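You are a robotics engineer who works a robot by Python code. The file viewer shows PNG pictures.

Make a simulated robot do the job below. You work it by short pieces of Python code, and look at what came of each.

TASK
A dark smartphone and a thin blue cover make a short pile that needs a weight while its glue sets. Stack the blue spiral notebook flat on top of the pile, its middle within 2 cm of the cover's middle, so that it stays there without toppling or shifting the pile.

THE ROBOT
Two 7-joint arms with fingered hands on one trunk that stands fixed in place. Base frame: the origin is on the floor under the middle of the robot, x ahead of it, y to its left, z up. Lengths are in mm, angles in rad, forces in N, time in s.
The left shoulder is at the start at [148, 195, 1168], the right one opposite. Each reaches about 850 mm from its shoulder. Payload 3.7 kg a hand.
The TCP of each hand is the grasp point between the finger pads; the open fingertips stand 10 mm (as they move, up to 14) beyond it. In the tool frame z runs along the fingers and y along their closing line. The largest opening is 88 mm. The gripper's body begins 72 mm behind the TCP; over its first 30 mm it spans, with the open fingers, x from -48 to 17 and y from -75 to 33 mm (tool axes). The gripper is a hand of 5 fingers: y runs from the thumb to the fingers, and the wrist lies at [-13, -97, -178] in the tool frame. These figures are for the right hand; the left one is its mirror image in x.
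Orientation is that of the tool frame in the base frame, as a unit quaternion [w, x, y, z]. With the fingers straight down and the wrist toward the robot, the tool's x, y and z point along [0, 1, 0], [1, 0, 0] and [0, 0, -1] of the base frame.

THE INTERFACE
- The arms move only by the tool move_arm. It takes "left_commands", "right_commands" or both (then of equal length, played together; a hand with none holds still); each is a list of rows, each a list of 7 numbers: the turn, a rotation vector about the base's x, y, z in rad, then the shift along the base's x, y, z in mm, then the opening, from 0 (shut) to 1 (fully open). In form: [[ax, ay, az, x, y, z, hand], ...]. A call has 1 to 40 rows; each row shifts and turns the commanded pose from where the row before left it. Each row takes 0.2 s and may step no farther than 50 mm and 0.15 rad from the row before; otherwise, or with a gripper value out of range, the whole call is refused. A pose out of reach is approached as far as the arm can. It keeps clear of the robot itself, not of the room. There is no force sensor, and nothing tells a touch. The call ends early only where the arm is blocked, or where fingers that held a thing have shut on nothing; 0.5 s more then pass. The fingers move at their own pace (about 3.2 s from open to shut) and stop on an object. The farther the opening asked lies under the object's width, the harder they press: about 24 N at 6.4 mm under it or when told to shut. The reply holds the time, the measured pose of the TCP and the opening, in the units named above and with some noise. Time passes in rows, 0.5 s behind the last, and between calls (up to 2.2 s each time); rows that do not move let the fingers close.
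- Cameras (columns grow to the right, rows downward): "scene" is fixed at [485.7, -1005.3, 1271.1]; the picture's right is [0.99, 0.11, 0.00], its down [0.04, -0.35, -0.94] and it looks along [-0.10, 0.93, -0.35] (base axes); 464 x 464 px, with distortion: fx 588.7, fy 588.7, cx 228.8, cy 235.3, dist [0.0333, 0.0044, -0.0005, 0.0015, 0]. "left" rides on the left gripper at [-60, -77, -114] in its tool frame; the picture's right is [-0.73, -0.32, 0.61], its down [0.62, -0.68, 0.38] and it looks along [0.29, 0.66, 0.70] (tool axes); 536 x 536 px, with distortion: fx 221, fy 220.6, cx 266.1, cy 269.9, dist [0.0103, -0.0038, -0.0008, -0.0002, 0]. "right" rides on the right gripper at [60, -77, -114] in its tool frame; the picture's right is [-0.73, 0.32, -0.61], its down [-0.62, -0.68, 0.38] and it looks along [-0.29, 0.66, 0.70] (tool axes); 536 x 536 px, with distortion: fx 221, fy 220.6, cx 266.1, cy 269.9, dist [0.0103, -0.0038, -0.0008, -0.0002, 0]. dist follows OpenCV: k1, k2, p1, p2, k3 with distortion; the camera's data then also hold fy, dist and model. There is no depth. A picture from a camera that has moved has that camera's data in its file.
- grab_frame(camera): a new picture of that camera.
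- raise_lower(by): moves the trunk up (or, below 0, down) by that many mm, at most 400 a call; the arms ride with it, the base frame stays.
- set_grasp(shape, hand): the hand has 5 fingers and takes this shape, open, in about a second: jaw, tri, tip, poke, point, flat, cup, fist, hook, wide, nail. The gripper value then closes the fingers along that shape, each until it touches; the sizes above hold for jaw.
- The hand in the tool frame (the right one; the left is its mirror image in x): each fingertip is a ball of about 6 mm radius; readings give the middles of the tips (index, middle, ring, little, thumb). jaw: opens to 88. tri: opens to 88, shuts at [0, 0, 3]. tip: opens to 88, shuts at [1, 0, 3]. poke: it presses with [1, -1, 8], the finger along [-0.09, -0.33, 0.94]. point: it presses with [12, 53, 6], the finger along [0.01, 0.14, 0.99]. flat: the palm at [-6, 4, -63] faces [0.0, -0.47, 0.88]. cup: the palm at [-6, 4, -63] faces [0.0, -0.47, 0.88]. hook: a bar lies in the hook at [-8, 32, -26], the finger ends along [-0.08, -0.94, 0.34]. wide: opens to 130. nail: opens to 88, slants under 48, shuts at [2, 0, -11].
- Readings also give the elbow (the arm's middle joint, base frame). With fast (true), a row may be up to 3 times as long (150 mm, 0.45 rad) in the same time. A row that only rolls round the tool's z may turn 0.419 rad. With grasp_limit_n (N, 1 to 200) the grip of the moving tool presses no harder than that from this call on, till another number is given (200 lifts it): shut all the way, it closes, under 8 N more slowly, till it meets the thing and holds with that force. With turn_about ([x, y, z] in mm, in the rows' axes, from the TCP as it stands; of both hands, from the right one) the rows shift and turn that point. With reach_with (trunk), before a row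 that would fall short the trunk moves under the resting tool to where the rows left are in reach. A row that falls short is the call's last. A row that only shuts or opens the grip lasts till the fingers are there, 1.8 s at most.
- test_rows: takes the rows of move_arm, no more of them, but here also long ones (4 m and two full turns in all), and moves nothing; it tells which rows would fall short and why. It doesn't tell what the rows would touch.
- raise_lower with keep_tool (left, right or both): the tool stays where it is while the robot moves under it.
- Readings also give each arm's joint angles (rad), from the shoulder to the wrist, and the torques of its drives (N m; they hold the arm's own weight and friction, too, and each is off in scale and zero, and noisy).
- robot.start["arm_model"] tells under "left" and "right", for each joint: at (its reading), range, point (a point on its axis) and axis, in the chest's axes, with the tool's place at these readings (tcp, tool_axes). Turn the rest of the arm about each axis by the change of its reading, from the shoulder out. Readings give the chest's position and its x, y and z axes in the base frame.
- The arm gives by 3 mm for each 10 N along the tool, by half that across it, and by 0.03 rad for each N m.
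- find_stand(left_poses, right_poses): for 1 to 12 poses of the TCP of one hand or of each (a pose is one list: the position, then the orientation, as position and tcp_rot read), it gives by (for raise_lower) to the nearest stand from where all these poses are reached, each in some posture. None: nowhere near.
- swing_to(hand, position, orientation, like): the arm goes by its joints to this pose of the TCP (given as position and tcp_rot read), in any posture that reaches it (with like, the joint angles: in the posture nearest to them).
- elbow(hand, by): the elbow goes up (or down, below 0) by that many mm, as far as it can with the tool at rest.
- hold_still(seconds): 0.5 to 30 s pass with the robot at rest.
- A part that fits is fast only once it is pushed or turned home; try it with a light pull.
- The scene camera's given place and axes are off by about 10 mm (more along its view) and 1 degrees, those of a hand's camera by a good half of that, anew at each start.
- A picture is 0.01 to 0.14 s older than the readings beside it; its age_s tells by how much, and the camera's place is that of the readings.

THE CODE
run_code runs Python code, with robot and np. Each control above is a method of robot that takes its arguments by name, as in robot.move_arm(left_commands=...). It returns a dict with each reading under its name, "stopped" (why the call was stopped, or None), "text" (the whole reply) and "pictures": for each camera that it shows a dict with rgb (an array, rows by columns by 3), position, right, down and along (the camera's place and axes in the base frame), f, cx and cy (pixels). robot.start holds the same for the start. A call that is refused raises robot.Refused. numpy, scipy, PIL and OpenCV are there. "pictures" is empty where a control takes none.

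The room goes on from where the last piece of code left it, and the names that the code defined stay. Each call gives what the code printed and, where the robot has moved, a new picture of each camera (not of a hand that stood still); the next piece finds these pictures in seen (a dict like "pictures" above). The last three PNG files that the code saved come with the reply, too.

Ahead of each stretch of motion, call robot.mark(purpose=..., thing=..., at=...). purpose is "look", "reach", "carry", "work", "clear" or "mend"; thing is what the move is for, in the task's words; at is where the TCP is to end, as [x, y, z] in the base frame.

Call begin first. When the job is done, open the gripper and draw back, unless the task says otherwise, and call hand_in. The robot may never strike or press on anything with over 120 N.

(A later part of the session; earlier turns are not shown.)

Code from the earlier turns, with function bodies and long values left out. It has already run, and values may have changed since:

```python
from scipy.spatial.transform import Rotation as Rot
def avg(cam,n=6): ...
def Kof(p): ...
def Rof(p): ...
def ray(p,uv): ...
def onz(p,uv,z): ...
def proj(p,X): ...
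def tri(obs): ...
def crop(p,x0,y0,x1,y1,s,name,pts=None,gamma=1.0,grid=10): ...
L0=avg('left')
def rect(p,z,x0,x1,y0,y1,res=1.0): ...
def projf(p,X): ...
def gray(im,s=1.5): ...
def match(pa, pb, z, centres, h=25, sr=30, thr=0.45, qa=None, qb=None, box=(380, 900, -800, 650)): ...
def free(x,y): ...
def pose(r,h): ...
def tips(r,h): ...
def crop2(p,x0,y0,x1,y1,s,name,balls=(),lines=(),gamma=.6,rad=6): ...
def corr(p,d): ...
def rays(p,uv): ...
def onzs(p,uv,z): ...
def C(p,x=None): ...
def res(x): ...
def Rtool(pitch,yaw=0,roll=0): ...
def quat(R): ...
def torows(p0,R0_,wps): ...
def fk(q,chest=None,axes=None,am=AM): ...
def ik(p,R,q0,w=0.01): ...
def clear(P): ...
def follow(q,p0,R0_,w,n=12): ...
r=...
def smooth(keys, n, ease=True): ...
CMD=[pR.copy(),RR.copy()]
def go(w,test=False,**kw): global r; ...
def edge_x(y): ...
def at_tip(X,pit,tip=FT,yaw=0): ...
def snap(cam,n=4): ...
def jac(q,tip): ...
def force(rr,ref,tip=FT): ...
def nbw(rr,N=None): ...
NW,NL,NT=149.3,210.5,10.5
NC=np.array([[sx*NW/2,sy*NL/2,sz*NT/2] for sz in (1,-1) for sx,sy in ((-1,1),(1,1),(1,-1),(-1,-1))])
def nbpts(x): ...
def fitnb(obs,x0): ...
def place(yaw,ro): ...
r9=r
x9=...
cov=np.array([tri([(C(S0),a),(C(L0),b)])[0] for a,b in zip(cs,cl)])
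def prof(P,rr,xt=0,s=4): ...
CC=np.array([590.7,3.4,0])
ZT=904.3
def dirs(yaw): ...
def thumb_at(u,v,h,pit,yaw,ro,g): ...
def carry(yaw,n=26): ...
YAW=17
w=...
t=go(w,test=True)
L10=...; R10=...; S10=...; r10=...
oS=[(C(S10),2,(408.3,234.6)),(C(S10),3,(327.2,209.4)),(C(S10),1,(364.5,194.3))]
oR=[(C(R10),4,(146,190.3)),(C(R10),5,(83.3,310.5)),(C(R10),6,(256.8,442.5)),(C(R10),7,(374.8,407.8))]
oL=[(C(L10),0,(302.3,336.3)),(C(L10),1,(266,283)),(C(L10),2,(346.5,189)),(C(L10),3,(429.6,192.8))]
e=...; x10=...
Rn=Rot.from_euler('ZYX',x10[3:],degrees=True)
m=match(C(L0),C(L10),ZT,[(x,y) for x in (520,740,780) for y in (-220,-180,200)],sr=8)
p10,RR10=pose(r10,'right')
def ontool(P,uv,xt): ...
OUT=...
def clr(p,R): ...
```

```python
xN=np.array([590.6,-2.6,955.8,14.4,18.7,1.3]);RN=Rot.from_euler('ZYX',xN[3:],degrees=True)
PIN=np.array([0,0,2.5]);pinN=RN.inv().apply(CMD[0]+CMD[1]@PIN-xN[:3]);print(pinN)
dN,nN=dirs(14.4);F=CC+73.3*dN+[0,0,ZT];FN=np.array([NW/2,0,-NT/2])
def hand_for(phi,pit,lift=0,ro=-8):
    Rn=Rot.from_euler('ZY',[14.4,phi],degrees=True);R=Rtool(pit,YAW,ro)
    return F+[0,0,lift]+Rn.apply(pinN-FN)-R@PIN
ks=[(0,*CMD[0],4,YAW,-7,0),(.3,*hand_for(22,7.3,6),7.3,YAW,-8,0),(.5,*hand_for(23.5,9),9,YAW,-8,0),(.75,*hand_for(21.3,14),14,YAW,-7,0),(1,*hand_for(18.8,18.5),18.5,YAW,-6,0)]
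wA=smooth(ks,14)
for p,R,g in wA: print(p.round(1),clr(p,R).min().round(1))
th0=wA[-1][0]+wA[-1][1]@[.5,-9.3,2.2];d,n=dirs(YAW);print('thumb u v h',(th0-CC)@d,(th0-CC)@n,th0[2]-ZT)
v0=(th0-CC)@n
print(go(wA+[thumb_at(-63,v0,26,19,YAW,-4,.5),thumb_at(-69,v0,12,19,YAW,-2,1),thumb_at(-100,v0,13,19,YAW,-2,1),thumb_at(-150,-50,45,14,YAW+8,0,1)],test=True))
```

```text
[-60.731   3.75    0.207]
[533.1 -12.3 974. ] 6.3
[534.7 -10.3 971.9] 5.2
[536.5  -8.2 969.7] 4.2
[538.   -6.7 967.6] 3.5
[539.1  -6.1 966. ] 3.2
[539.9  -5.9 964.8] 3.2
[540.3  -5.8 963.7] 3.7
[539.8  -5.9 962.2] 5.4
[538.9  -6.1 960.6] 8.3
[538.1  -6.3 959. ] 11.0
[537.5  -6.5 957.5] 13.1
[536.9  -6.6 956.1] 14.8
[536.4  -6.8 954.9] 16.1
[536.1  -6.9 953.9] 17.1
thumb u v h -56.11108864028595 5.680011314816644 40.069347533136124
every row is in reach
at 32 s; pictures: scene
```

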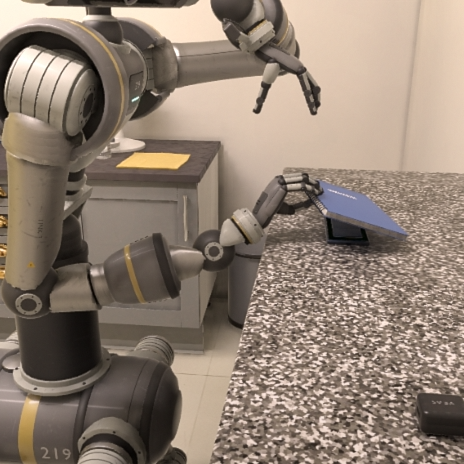

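```python
ks=[(0,*CMD[0],4,YAW,-7,0),(.3,*hand_for(23.7,9.2,7),9.2,YAW,-8,0),(.5,*hand_for(25.5,11.5),11.5,YAW,-8,0),(.75,*hand_for(22,15.5),15.5,YAW,-7,0),(1,*hand_for(18.6,18.5),18.5,YAW,-6,0)]
wA=smooth(ks,14);print([clr(p,R).min().round(1) for p,R,g in wA])
t=go(wA,test=True);print(t)
if t.startswith('every'):
    robot.mark(purpose="carry",thing="blue spiral notebook",at=wA[-1][0].round().tolist())
    go(wA);r11=r
    S11=snap('scene');R11=snap('right');L11=snap('left')
    Rn=Rot.from_euler('ZY',[14.4,18.6],degrees=True);Nw=F+Rn.apply(NC-FN)
    crop2(C(S11),200,140,420,290,6,'a.png',[],[Nw[[0,1,2,3,0]],cov[[0,1,2,3,0]]])
    crop2(C(R11),30,140,400,450,4,'b.png',[],[Nw[[4,5,6,7,4]],cov[[0,1,2,3,0]]],gamma=.5)
    crop2(C(L11),230,150,470,380,5,'c.png',[],[Nw[[0,1,2,3,0]]])
```

```text
[np.float64(7.1), np.float64(6.9), np.float64(7.1), np.float64(7.7), np.float64(8.3), np.float64(8.7), np.float64(9.3), np.float64(10.6), np.float64(12.5), np.float64(14.3), np.float64(15.4), np.float64(16.1), np.float64(16.6), np.float64(16.9)]
every row is in reach
t: 35.4
right_position: [535.7, -6.8, 954.5]
right_tcp_rot: [0.372, 0.445, 0.676, 0.454]
right_finger_gap: 5.1
right_shape: jaw
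right_fingertips: [[6.1, 9.1, 3.2], [-9.0, 8.1, 3.2], [-22.7, 7.5, -0.4], [-37.1, 5.7, -11.9], [-0.8, -10.5, 2.4]]
right_joint angles: [0.044, 0.065, -0.417, 2.222, 2.377, 0.038, -2.555]
right_joint torques: [3.99, -1.28, -0.47, 5.6, -0.23, -0.94, -0.02]
right_elbow: [78.1, -205.6, 842.0]
right joints allow a turn about the tool's z of: [0.175, -1.92]
trunk travel left (down, up): [-189.0, 226.0]
chest position: [130.1, -0.8, 1174.4]
chest axes: [[0.9432, 0.0, -0.3323], [0.0, 1.0, 0.0], [0.3323, 0.0, 0.9432]]
at 35 s; pictures: scene, right, a.png, b.png, c.png
```

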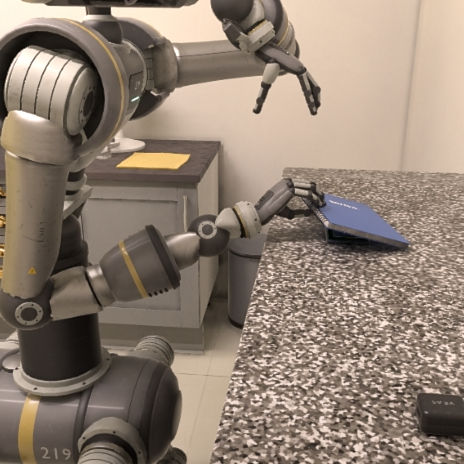

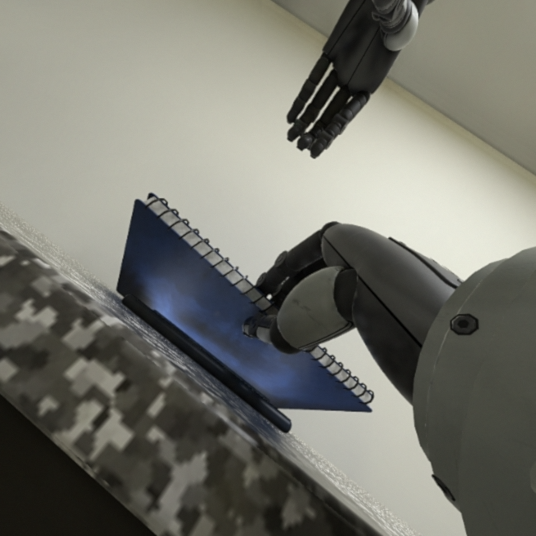

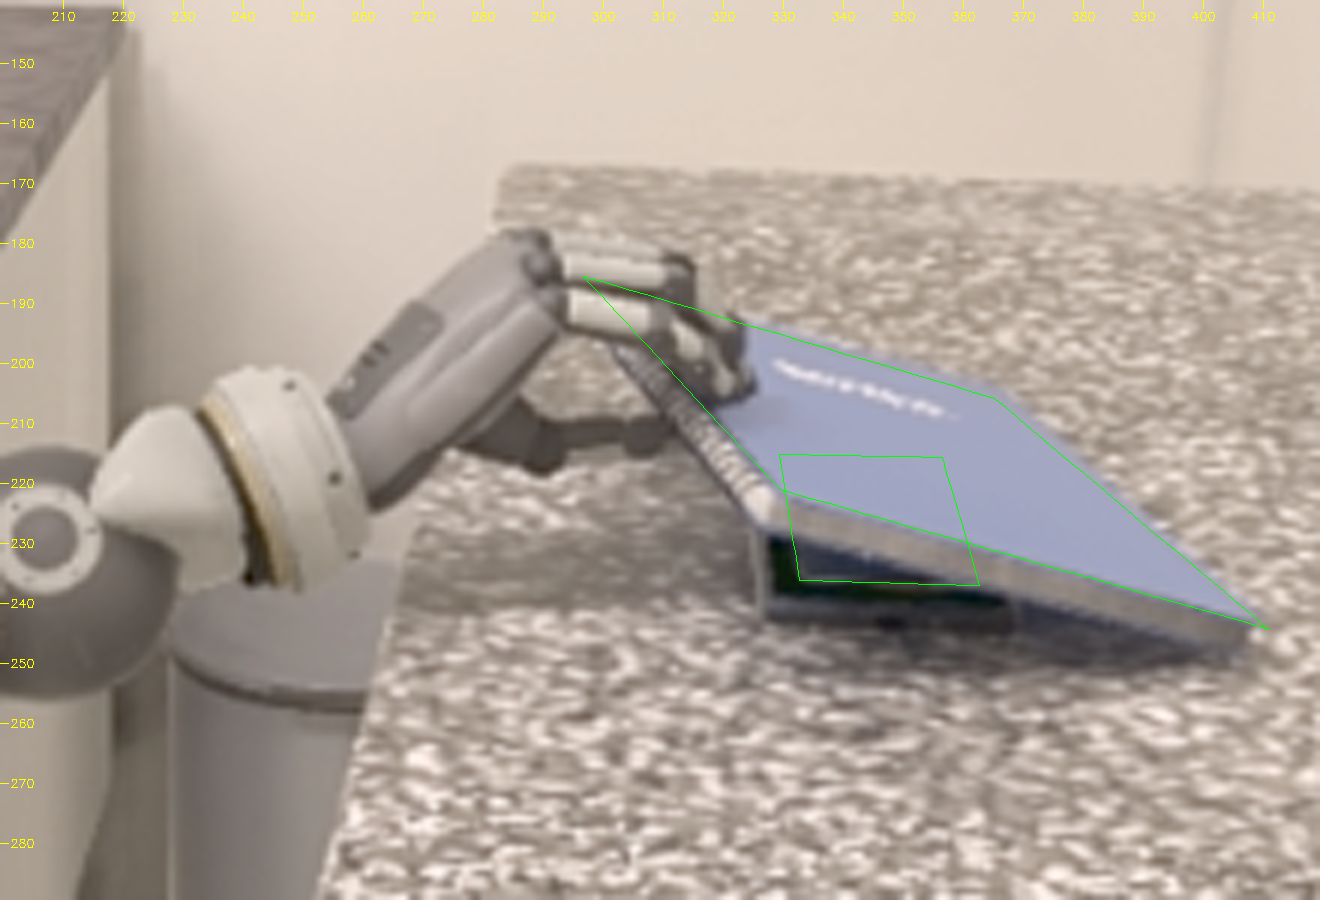

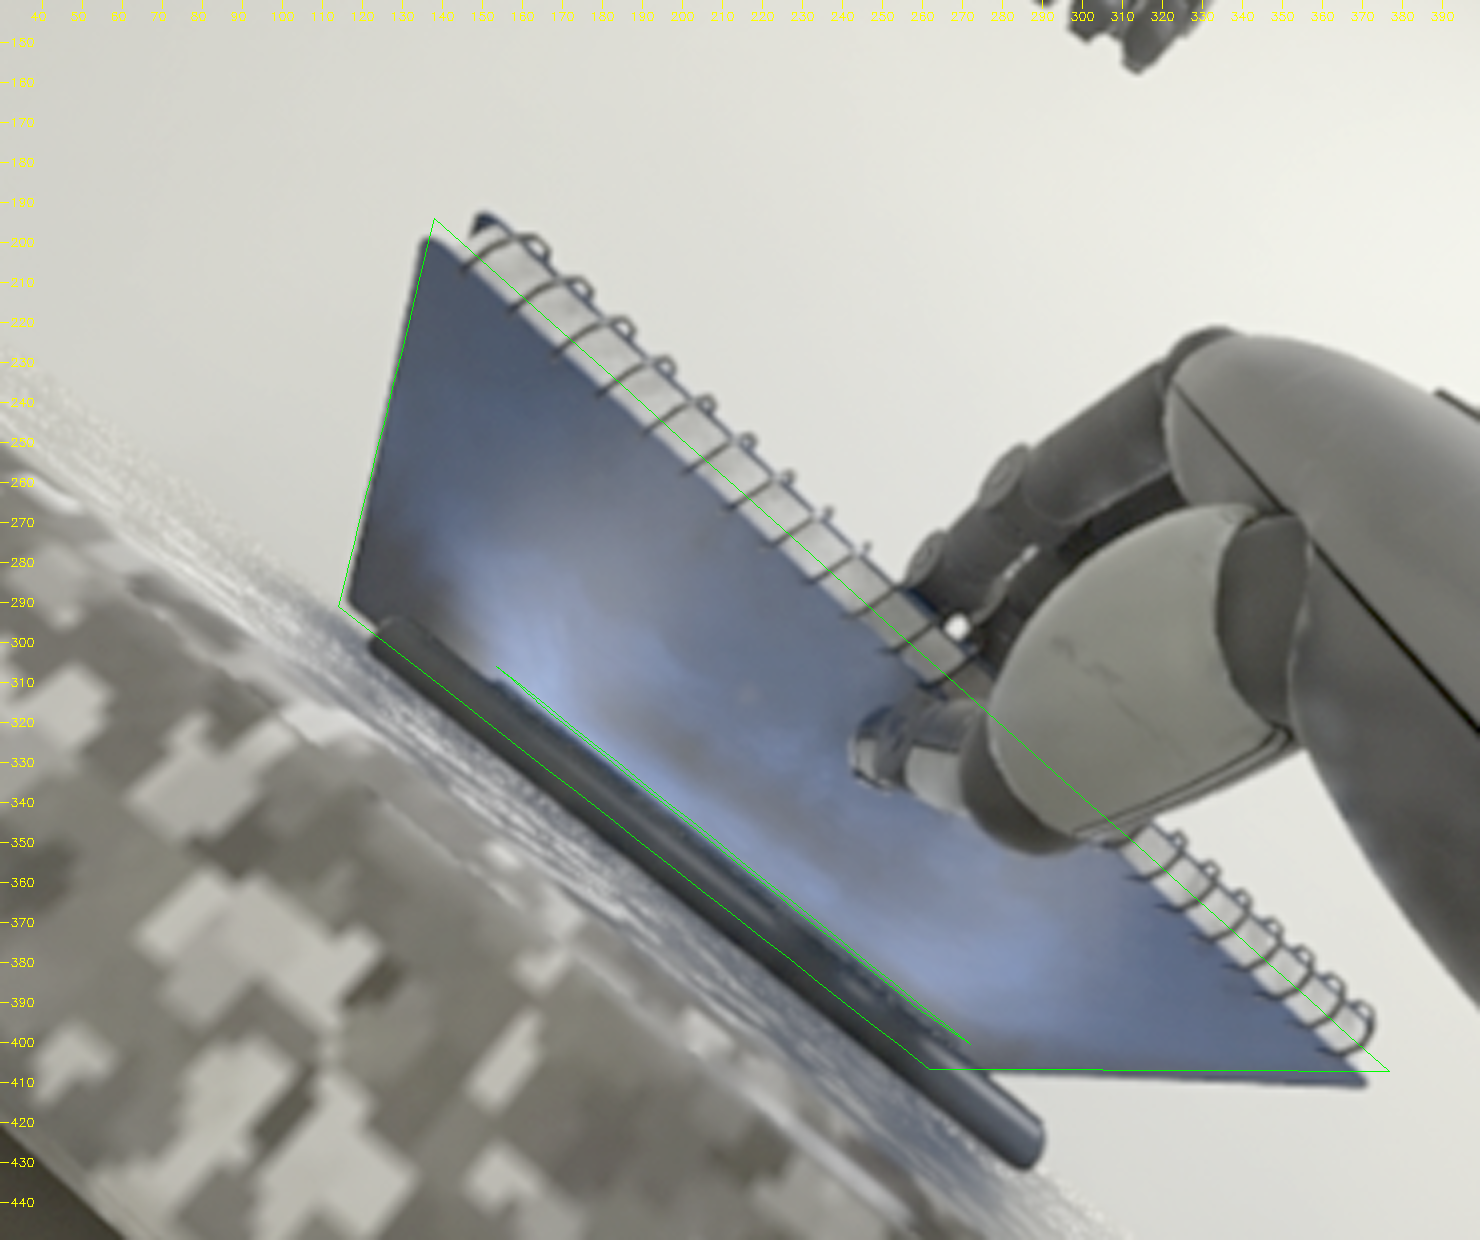

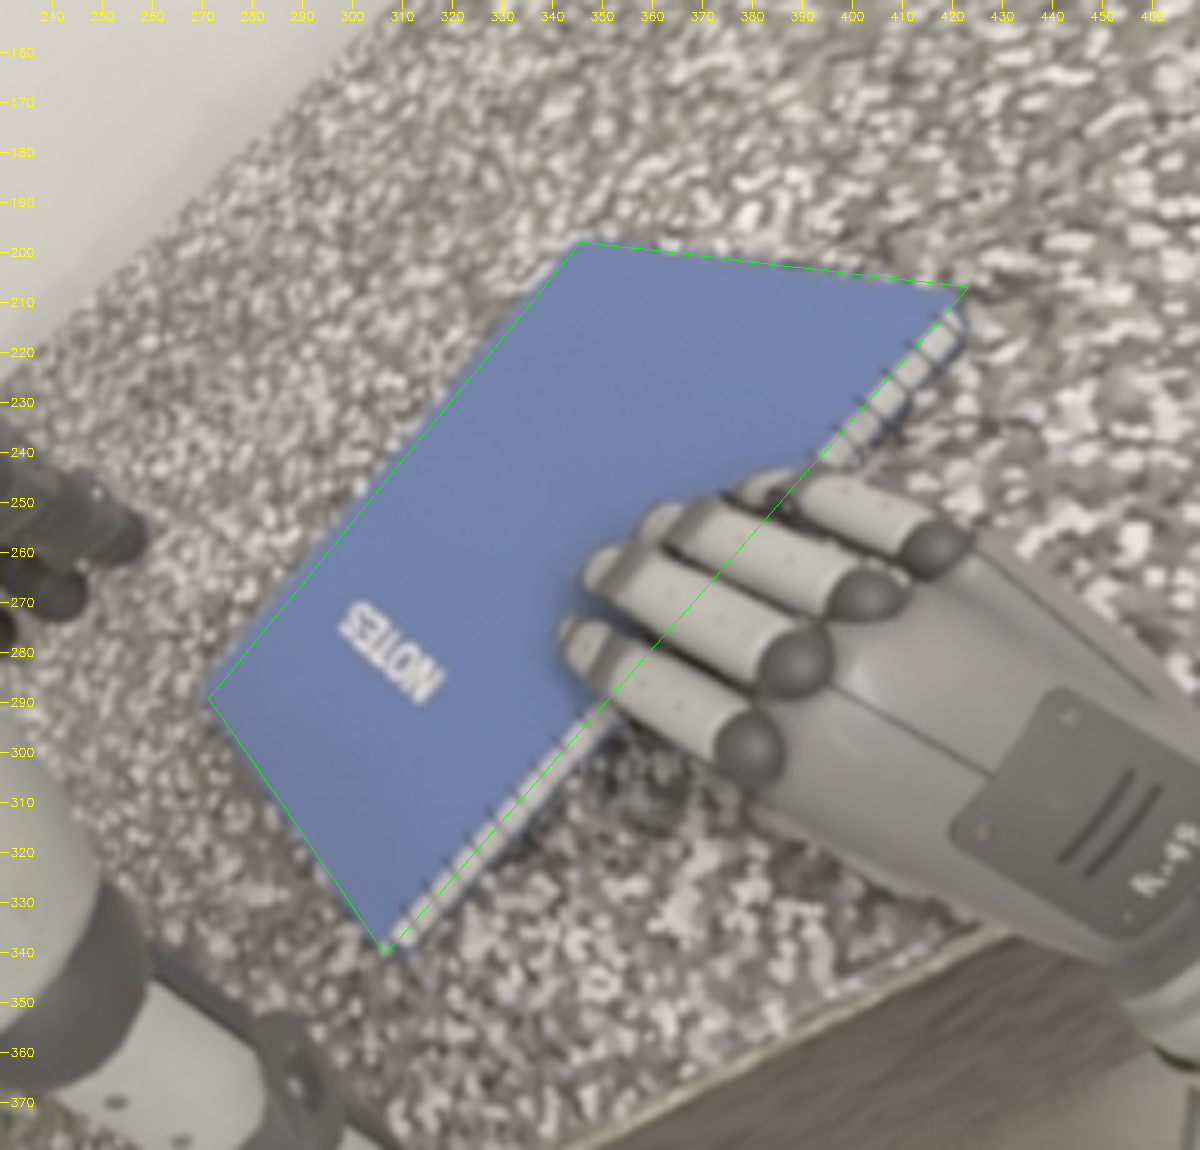

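```python
th0=CMD[0]+CMD[1]@[.5,-9.3,2.2];u0,v0,h0=(th0-CC)@d,(th0-CC)@n,th0[2]-ZT;print(u0,v0,h0)
wB=[]
for g in np.r_[.15,np.linspace(.15,1,18)]:
    s=(6.5+43.6*g-9.3)/40.8
    wB.append(thumb_at(u0-12*s,v0,h0+(13-h0)*s,18.5,YAW,-6,float(g)))
print(wB[0][0],wB[-1][0],min(clr(p,R)[:6].min() for p,R,g in wB))
t=go(wB,test=True);print(t)
if t.startswith('every'):
    robot.mark(purpose="carry",thing="blue spiral notebook",at=wB[-1][0].round().tolist())
    go(wB);r12=r;print(tips(r12,'right'))
    S12=snap('scene');R12=snap('right');L12=snap('left')
    Nf=nbpts(np.array([CC[0],CC[1],ZT+10+NT/2,14.4,0,0]))
    crop2(C(S12),200,140,420,290,6,'a.png',[],[Nf[[0,1,2,3,0]]])
    crop2(C(R12),30,180,400,490,4,'b.png',[],[cov[[0,1,2,3,0]]],gamma=.5)
    crop2(C(L12),230,150,470,380,5,'c.png',[],[Nf[[0,1,2,3,0]]])
```

```text
-56.2804697156089 5.6877028644394 39.62783187842115
[535.867  -6.511 954.533] [535.494  -2.574 965.298] 18.7609775054902
every row is in reach
t: 50.7
right_position: [535.0, -4.4, 966.2]
right_tcp_rot: [0.371, 0.445, 0.677, 0.454]
right_finger_gap: 76.5
right_shape: jaw
right_fingertips: [[5.2, 48.3, 1.8], [-9.1, 49.5, 2.9], [-23.2, 50.8, 0.0], [-35.8, 47.4, -15.9], [0.7, -46.2, 0.9]]
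right_joint angles: [0.077, 0.101, -0.457, 2.244, 2.25, 0.108, -2.414]
right_joint torques: [4.31, -1.17, 0.28, 5.28, -0.33, -0.69, -0.02]
right_elbow: [87.4, -214.1, 841.0]
right joints allow a turn about the tool's z of: [0.175, -1.396]
trunk travel left (down, up): [-189.0, 226.0]
chest position: [129.8, -0.8, 1174.6]
chest axes: [[0.9434, 0.0, -0.3316], [0.0, 1.0, 0.0], [0.3316, 0.0, 0.9434]]
[[ 547.752   10.261 1010.76 ]
 [ 553.769   -2.628 1012.955]
 [ 556.121  -16.448 1016.476]
 [ 544.95   -33.458 1019.471]
 [ 523.313  -12.348  922.2  ]]
at 52 s; pictures: scene, right, a.png, b.png, c.png
```

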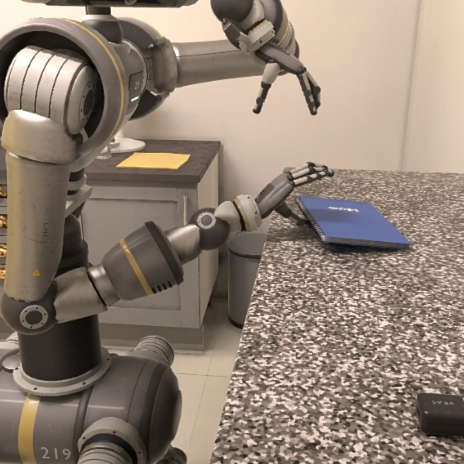

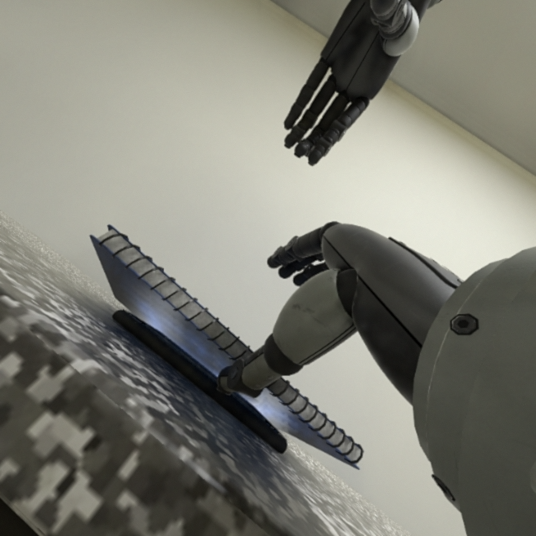

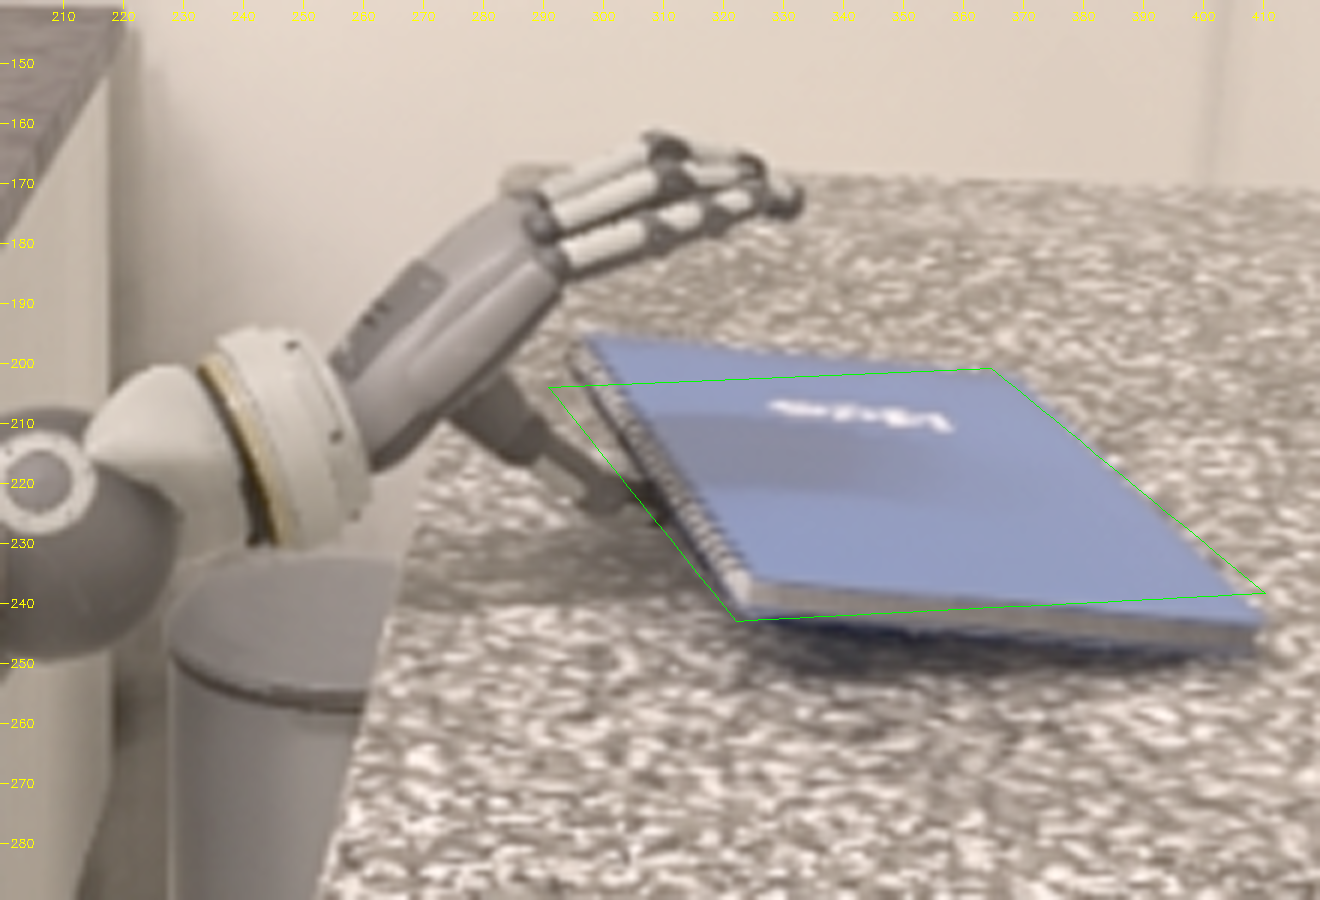

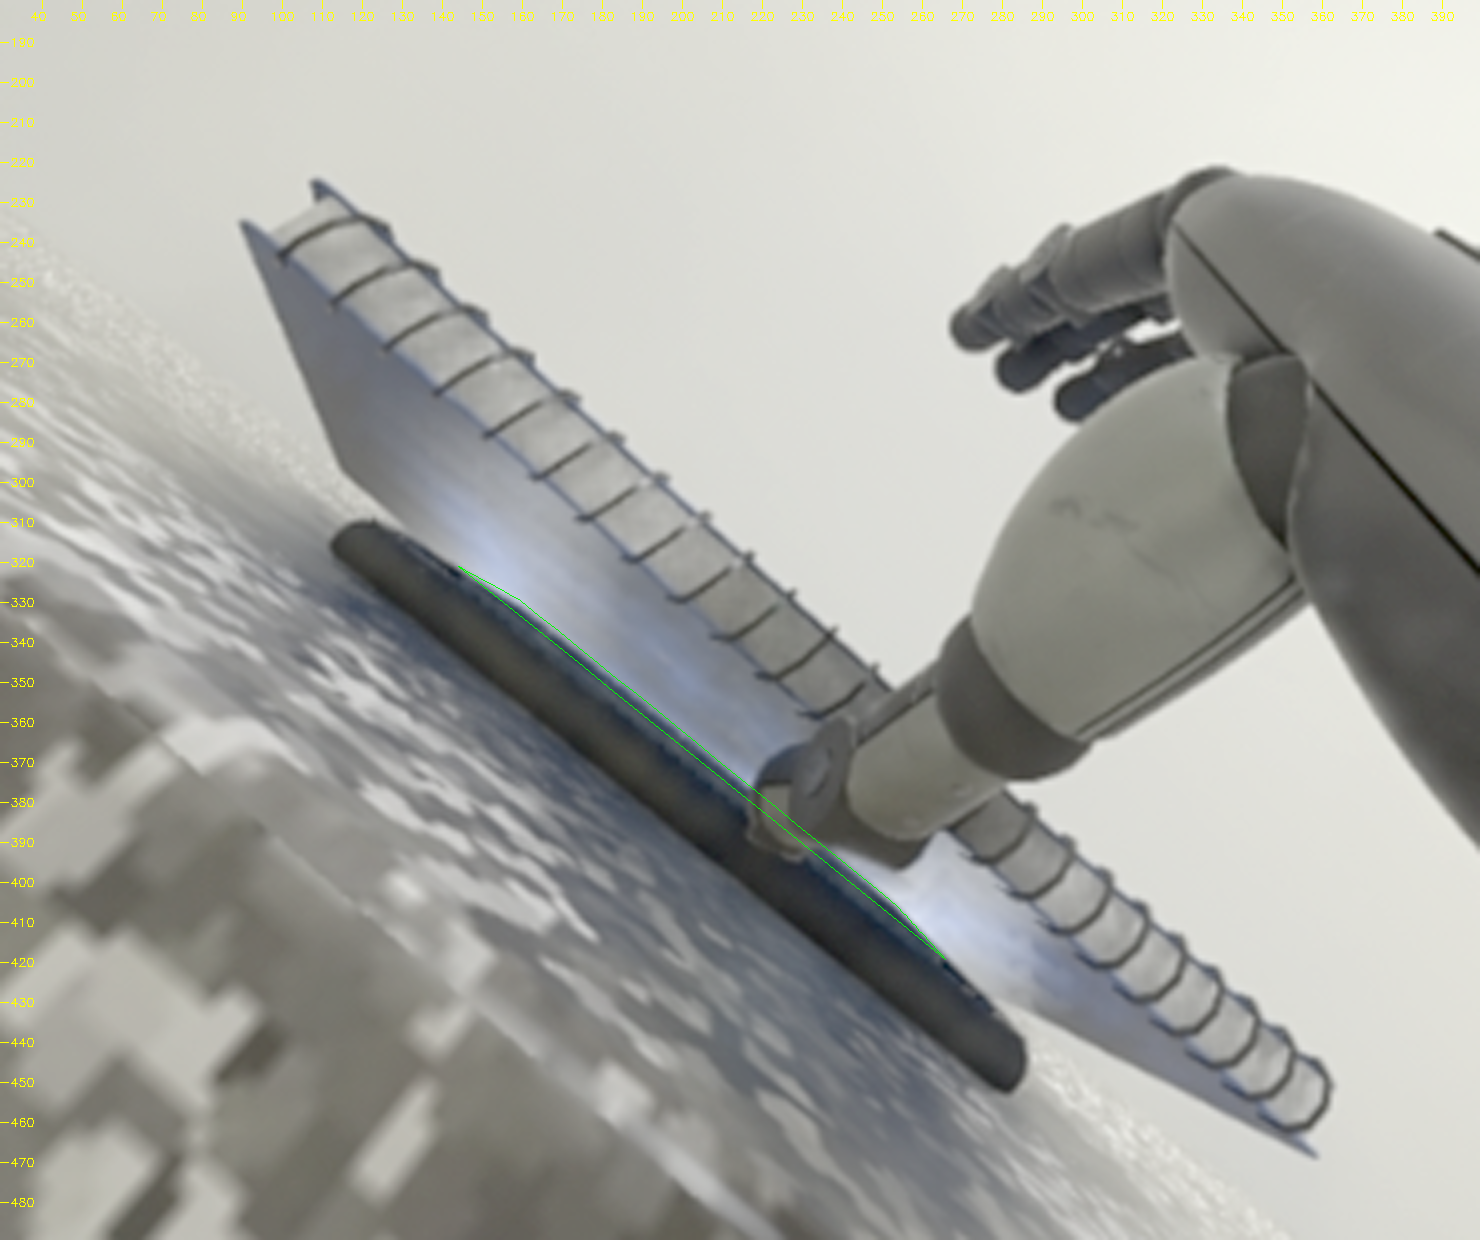

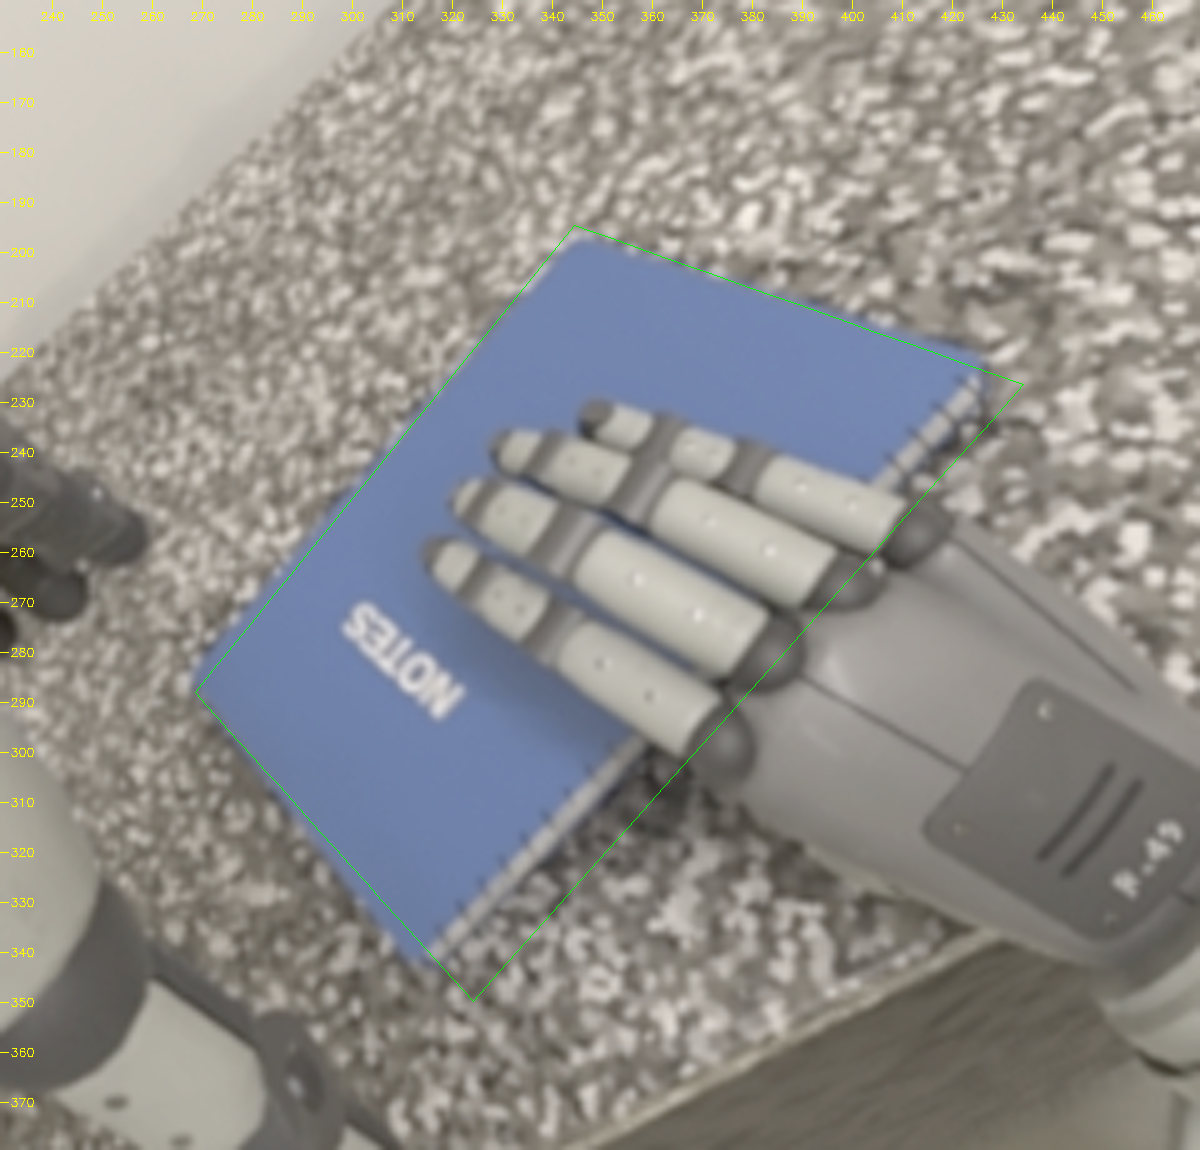

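```python
TH=np.array([.7,-46.2,1.0]);t0=CMD[0]+CMD[1]@TH;print(t0)
def th_pose(du,dh,pit,dv=0,yaw=YAW,ro=-6):
    R=Rtool(pit,yaw,ro);return (t0+du*d+dv*n+[0,0,dh]-R@TH,R,1)
wC=[th_pose(*a) for a in ((-.4,-1.5,19.7),(-1,-3.5,21.2),(-2,-5.3,22.7),(-4,-6.5,24),(-7,-6.8,24.5),(-10,-6.8,24.5),(-13,-6.8,24.5),(-17,-6.8,24.5),(-22,-6.5,24),(-27,-6,23))]
wD=[th_pose(-55,10,17,-15,YAW+3),th_pose(-100,35,12,-70,YAW+10)]
t=go(wC+wD,test=True);print(t)
if go(wC,test=True).startswith('every'):
    robot.mark(purpose="clear",thing="blue spiral notebook",at=wC[-1][0].round().tolist())
    go(wC);r13=r;print(tips(r13,'right'))
    S13=snap('scene');R13=snap('right');L13=snap('left')
    crop2(C(S13),200,140,420,290,6,'a.png',[],[Nf[[0,1,2,3,0]]])
    crop2(C(R13),30,180,400,490,4,'b.png',[],[cov[[0,3]]],gamma=.5)
    crop2(C(L13),230,150,470,380,5,'c.png',[],[Nf[[0,1,2,3,0]]])
```

```text
[523.645 -10.519 921.339]
every row is in reach
t: 56.7
right_position: [513.2, -9.7, 957.3]
right_tcp_rot: [0.35, 0.458, 0.698, 0.425]
right_finger_gap: 80.5
right_shape: jaw
right_fingertips: [[5.2, 48.3, 1.8], [-9.1, 49.5, 2.9], [-23.2, 50.8, 0.0], [-35.8, 47.4, -15.9], [-0.1, -48.3, 1.8]]
right_joint angles: [0.072, 0.241, -0.545, 2.335, 2.234, 0.291, -2.349]
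right_joint torques: [2.91, 1.47, 0.58, 4.58, -0.34, -0.27, -0.07]
right_elbow: [86.9, -257.3, 842.8]
right joints allow a turn about the tool's z of: [0.349, -1.047]
trunk travel left (down, up): [-189.0, 226.0]
chest position: [130.0, -0.9, 1174.4]
chest axes: [[0.9432, 0.0, -0.3323], [0.0, 1.0, 0.0001], [0.3323, -0.0001, 0.9432]]
[[ 529.546    6.254 1000.212]
 [ 535.72    -6.579 1002.295]
 [ 538.35   -20.293 1006.025]
 [ 527.458  -37.178 1010.431]
 [ 498.303  -19.895  912.464]]
at 57 s; pictures: scene, right, a.png, b.png, c.png
```

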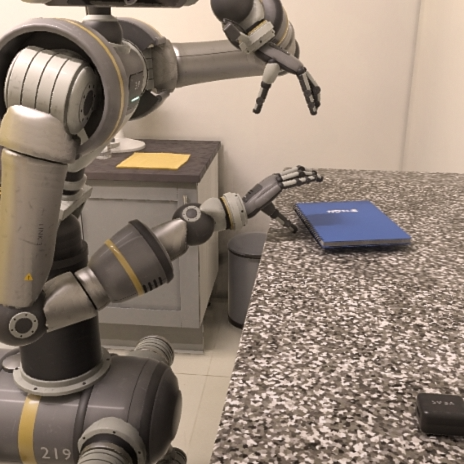

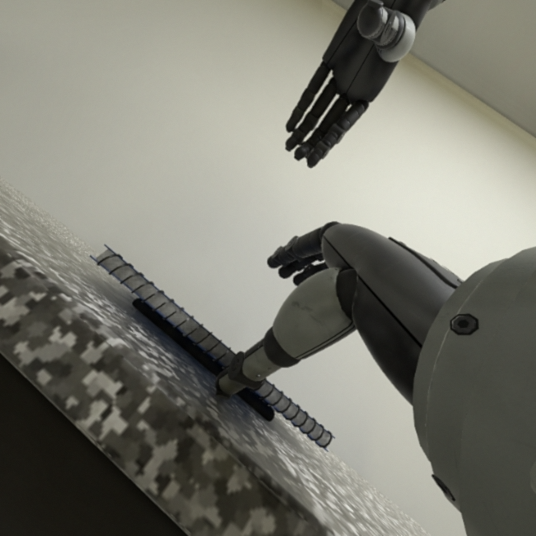

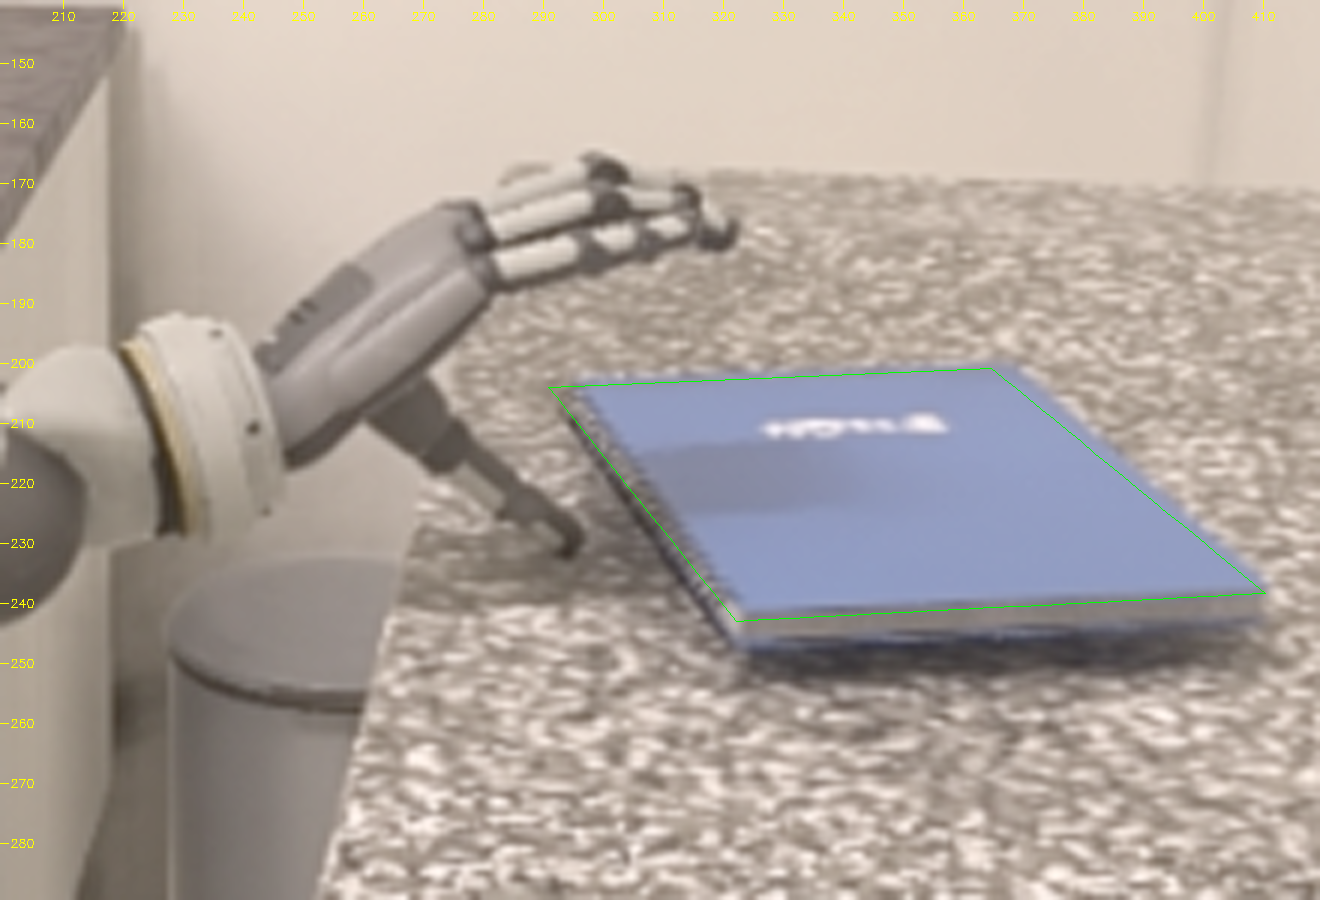

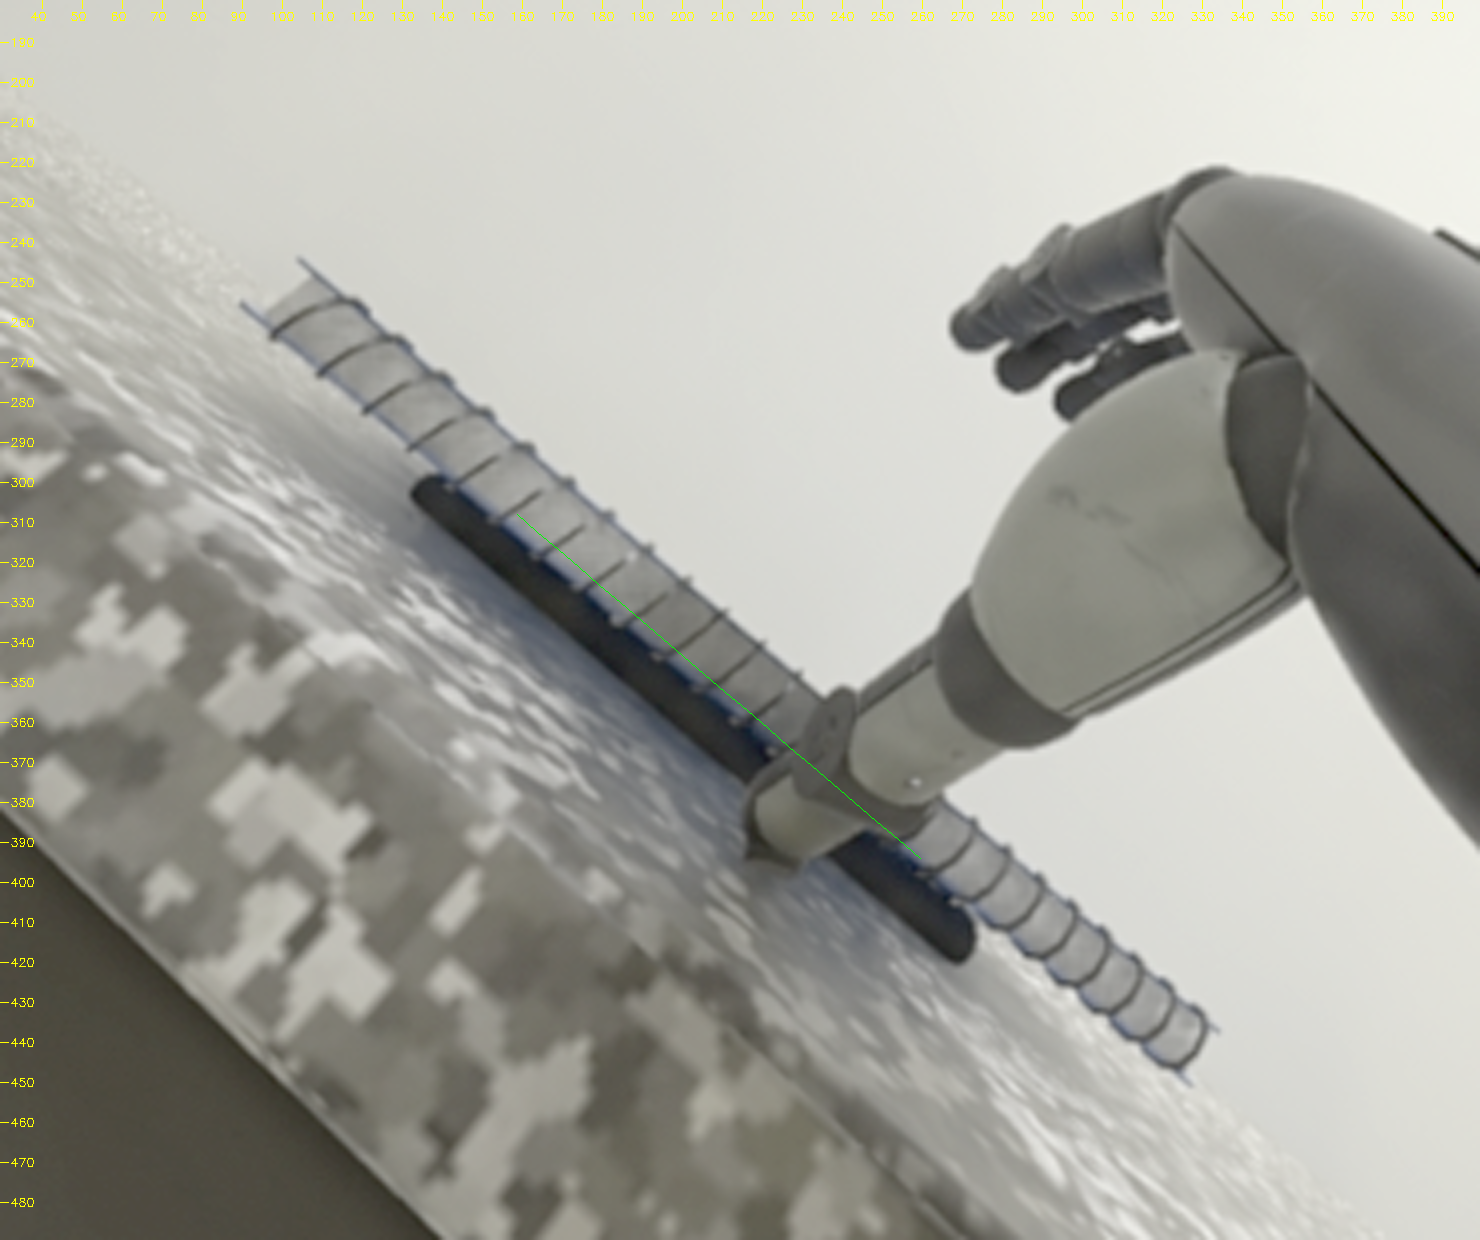

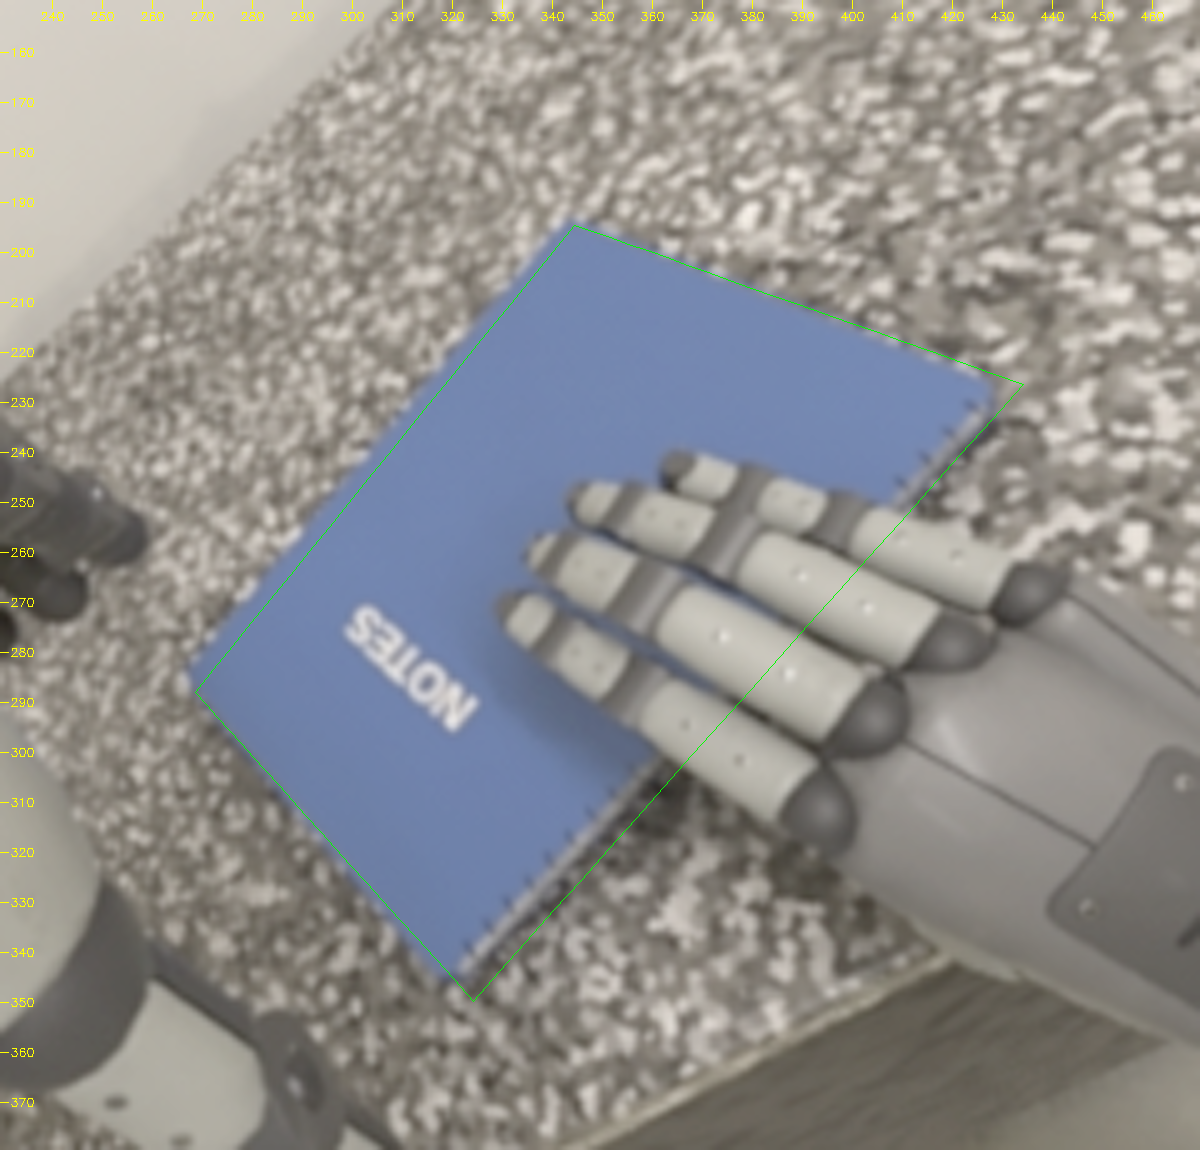

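```python
a=th_pose(-55,10,17,-15,YAW+3)[0];b=th_pose(-105,30,12,-70,YAW+10)[0]
wD=smooth([(0,*CMD[0],23,YAW,-6,1),(.35,*a,17,YAW+3,-6,1),(1,*b,12,YAW+10,-6,1)],9)
t=go(wD,test=True);print(t,b,min(clr(p,R).min() for p,R,g in wD))
if t.startswith('every'):
    robot.mark(purpose="clear",thing="blue spiral notebook",at=b.round().tolist())
    go(wD);r14=r
    S14=snap('scene');R14=snap('right');L14=snap('left')
    crop2(C(S14),270,180,430,270,8,'a.png',[],[])
    ph=np.array([[556,73.5,ZT+4.3],[556,-67,ZT+4.3]])
    crop2(C(R13),110,270,300,440,6,'b.png',[],[ph],gamma=.4)
    crop2(C(L14),250,180,450,365,6,'c.png',[],[])
```

```text
every row is in reach [ 449.476 -100.577  996.561] 39.15677293948636
t: 59.5
right_position: [449.0, -100.4, 996.8]
right_tcp_rot: [0.355, 0.37, 0.685, 0.517]
right_finger_gap: 83.9
right_shape: jaw
right_fingertips: [[5.2, 48.3, 1.8], [-9.1, 49.5, 2.9], [-23.2, 50.8, 0.0], [-35.8, 47.4, -15.9], [-0.3, -49.4, 0.3]]
right_joint angles: [-0.258, 0.276, -0.065, 2.485, 2.33, -0.295, -2.15]
right_joint torques: [0.17, 2.98, 1.07, 5.01, -0.1, -0.31, -0.02]
right_elbow: [-7.0, -286.5, 886.1]
right joints allow a turn about the tool's z of: [0.524, -1.047]
trunk travel left (down, up): [-189.0, 226.0]
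chest position: [130.4, -0.6, 1173.9]
chest axes: [[0.9426, -0.0001, -0.3338], [0.0, 1.0, -0.0002], [0.3338, 0.0001, 0.9426]]
at 60 s; pictures: scene, right, a.png, b.png, c.png
```

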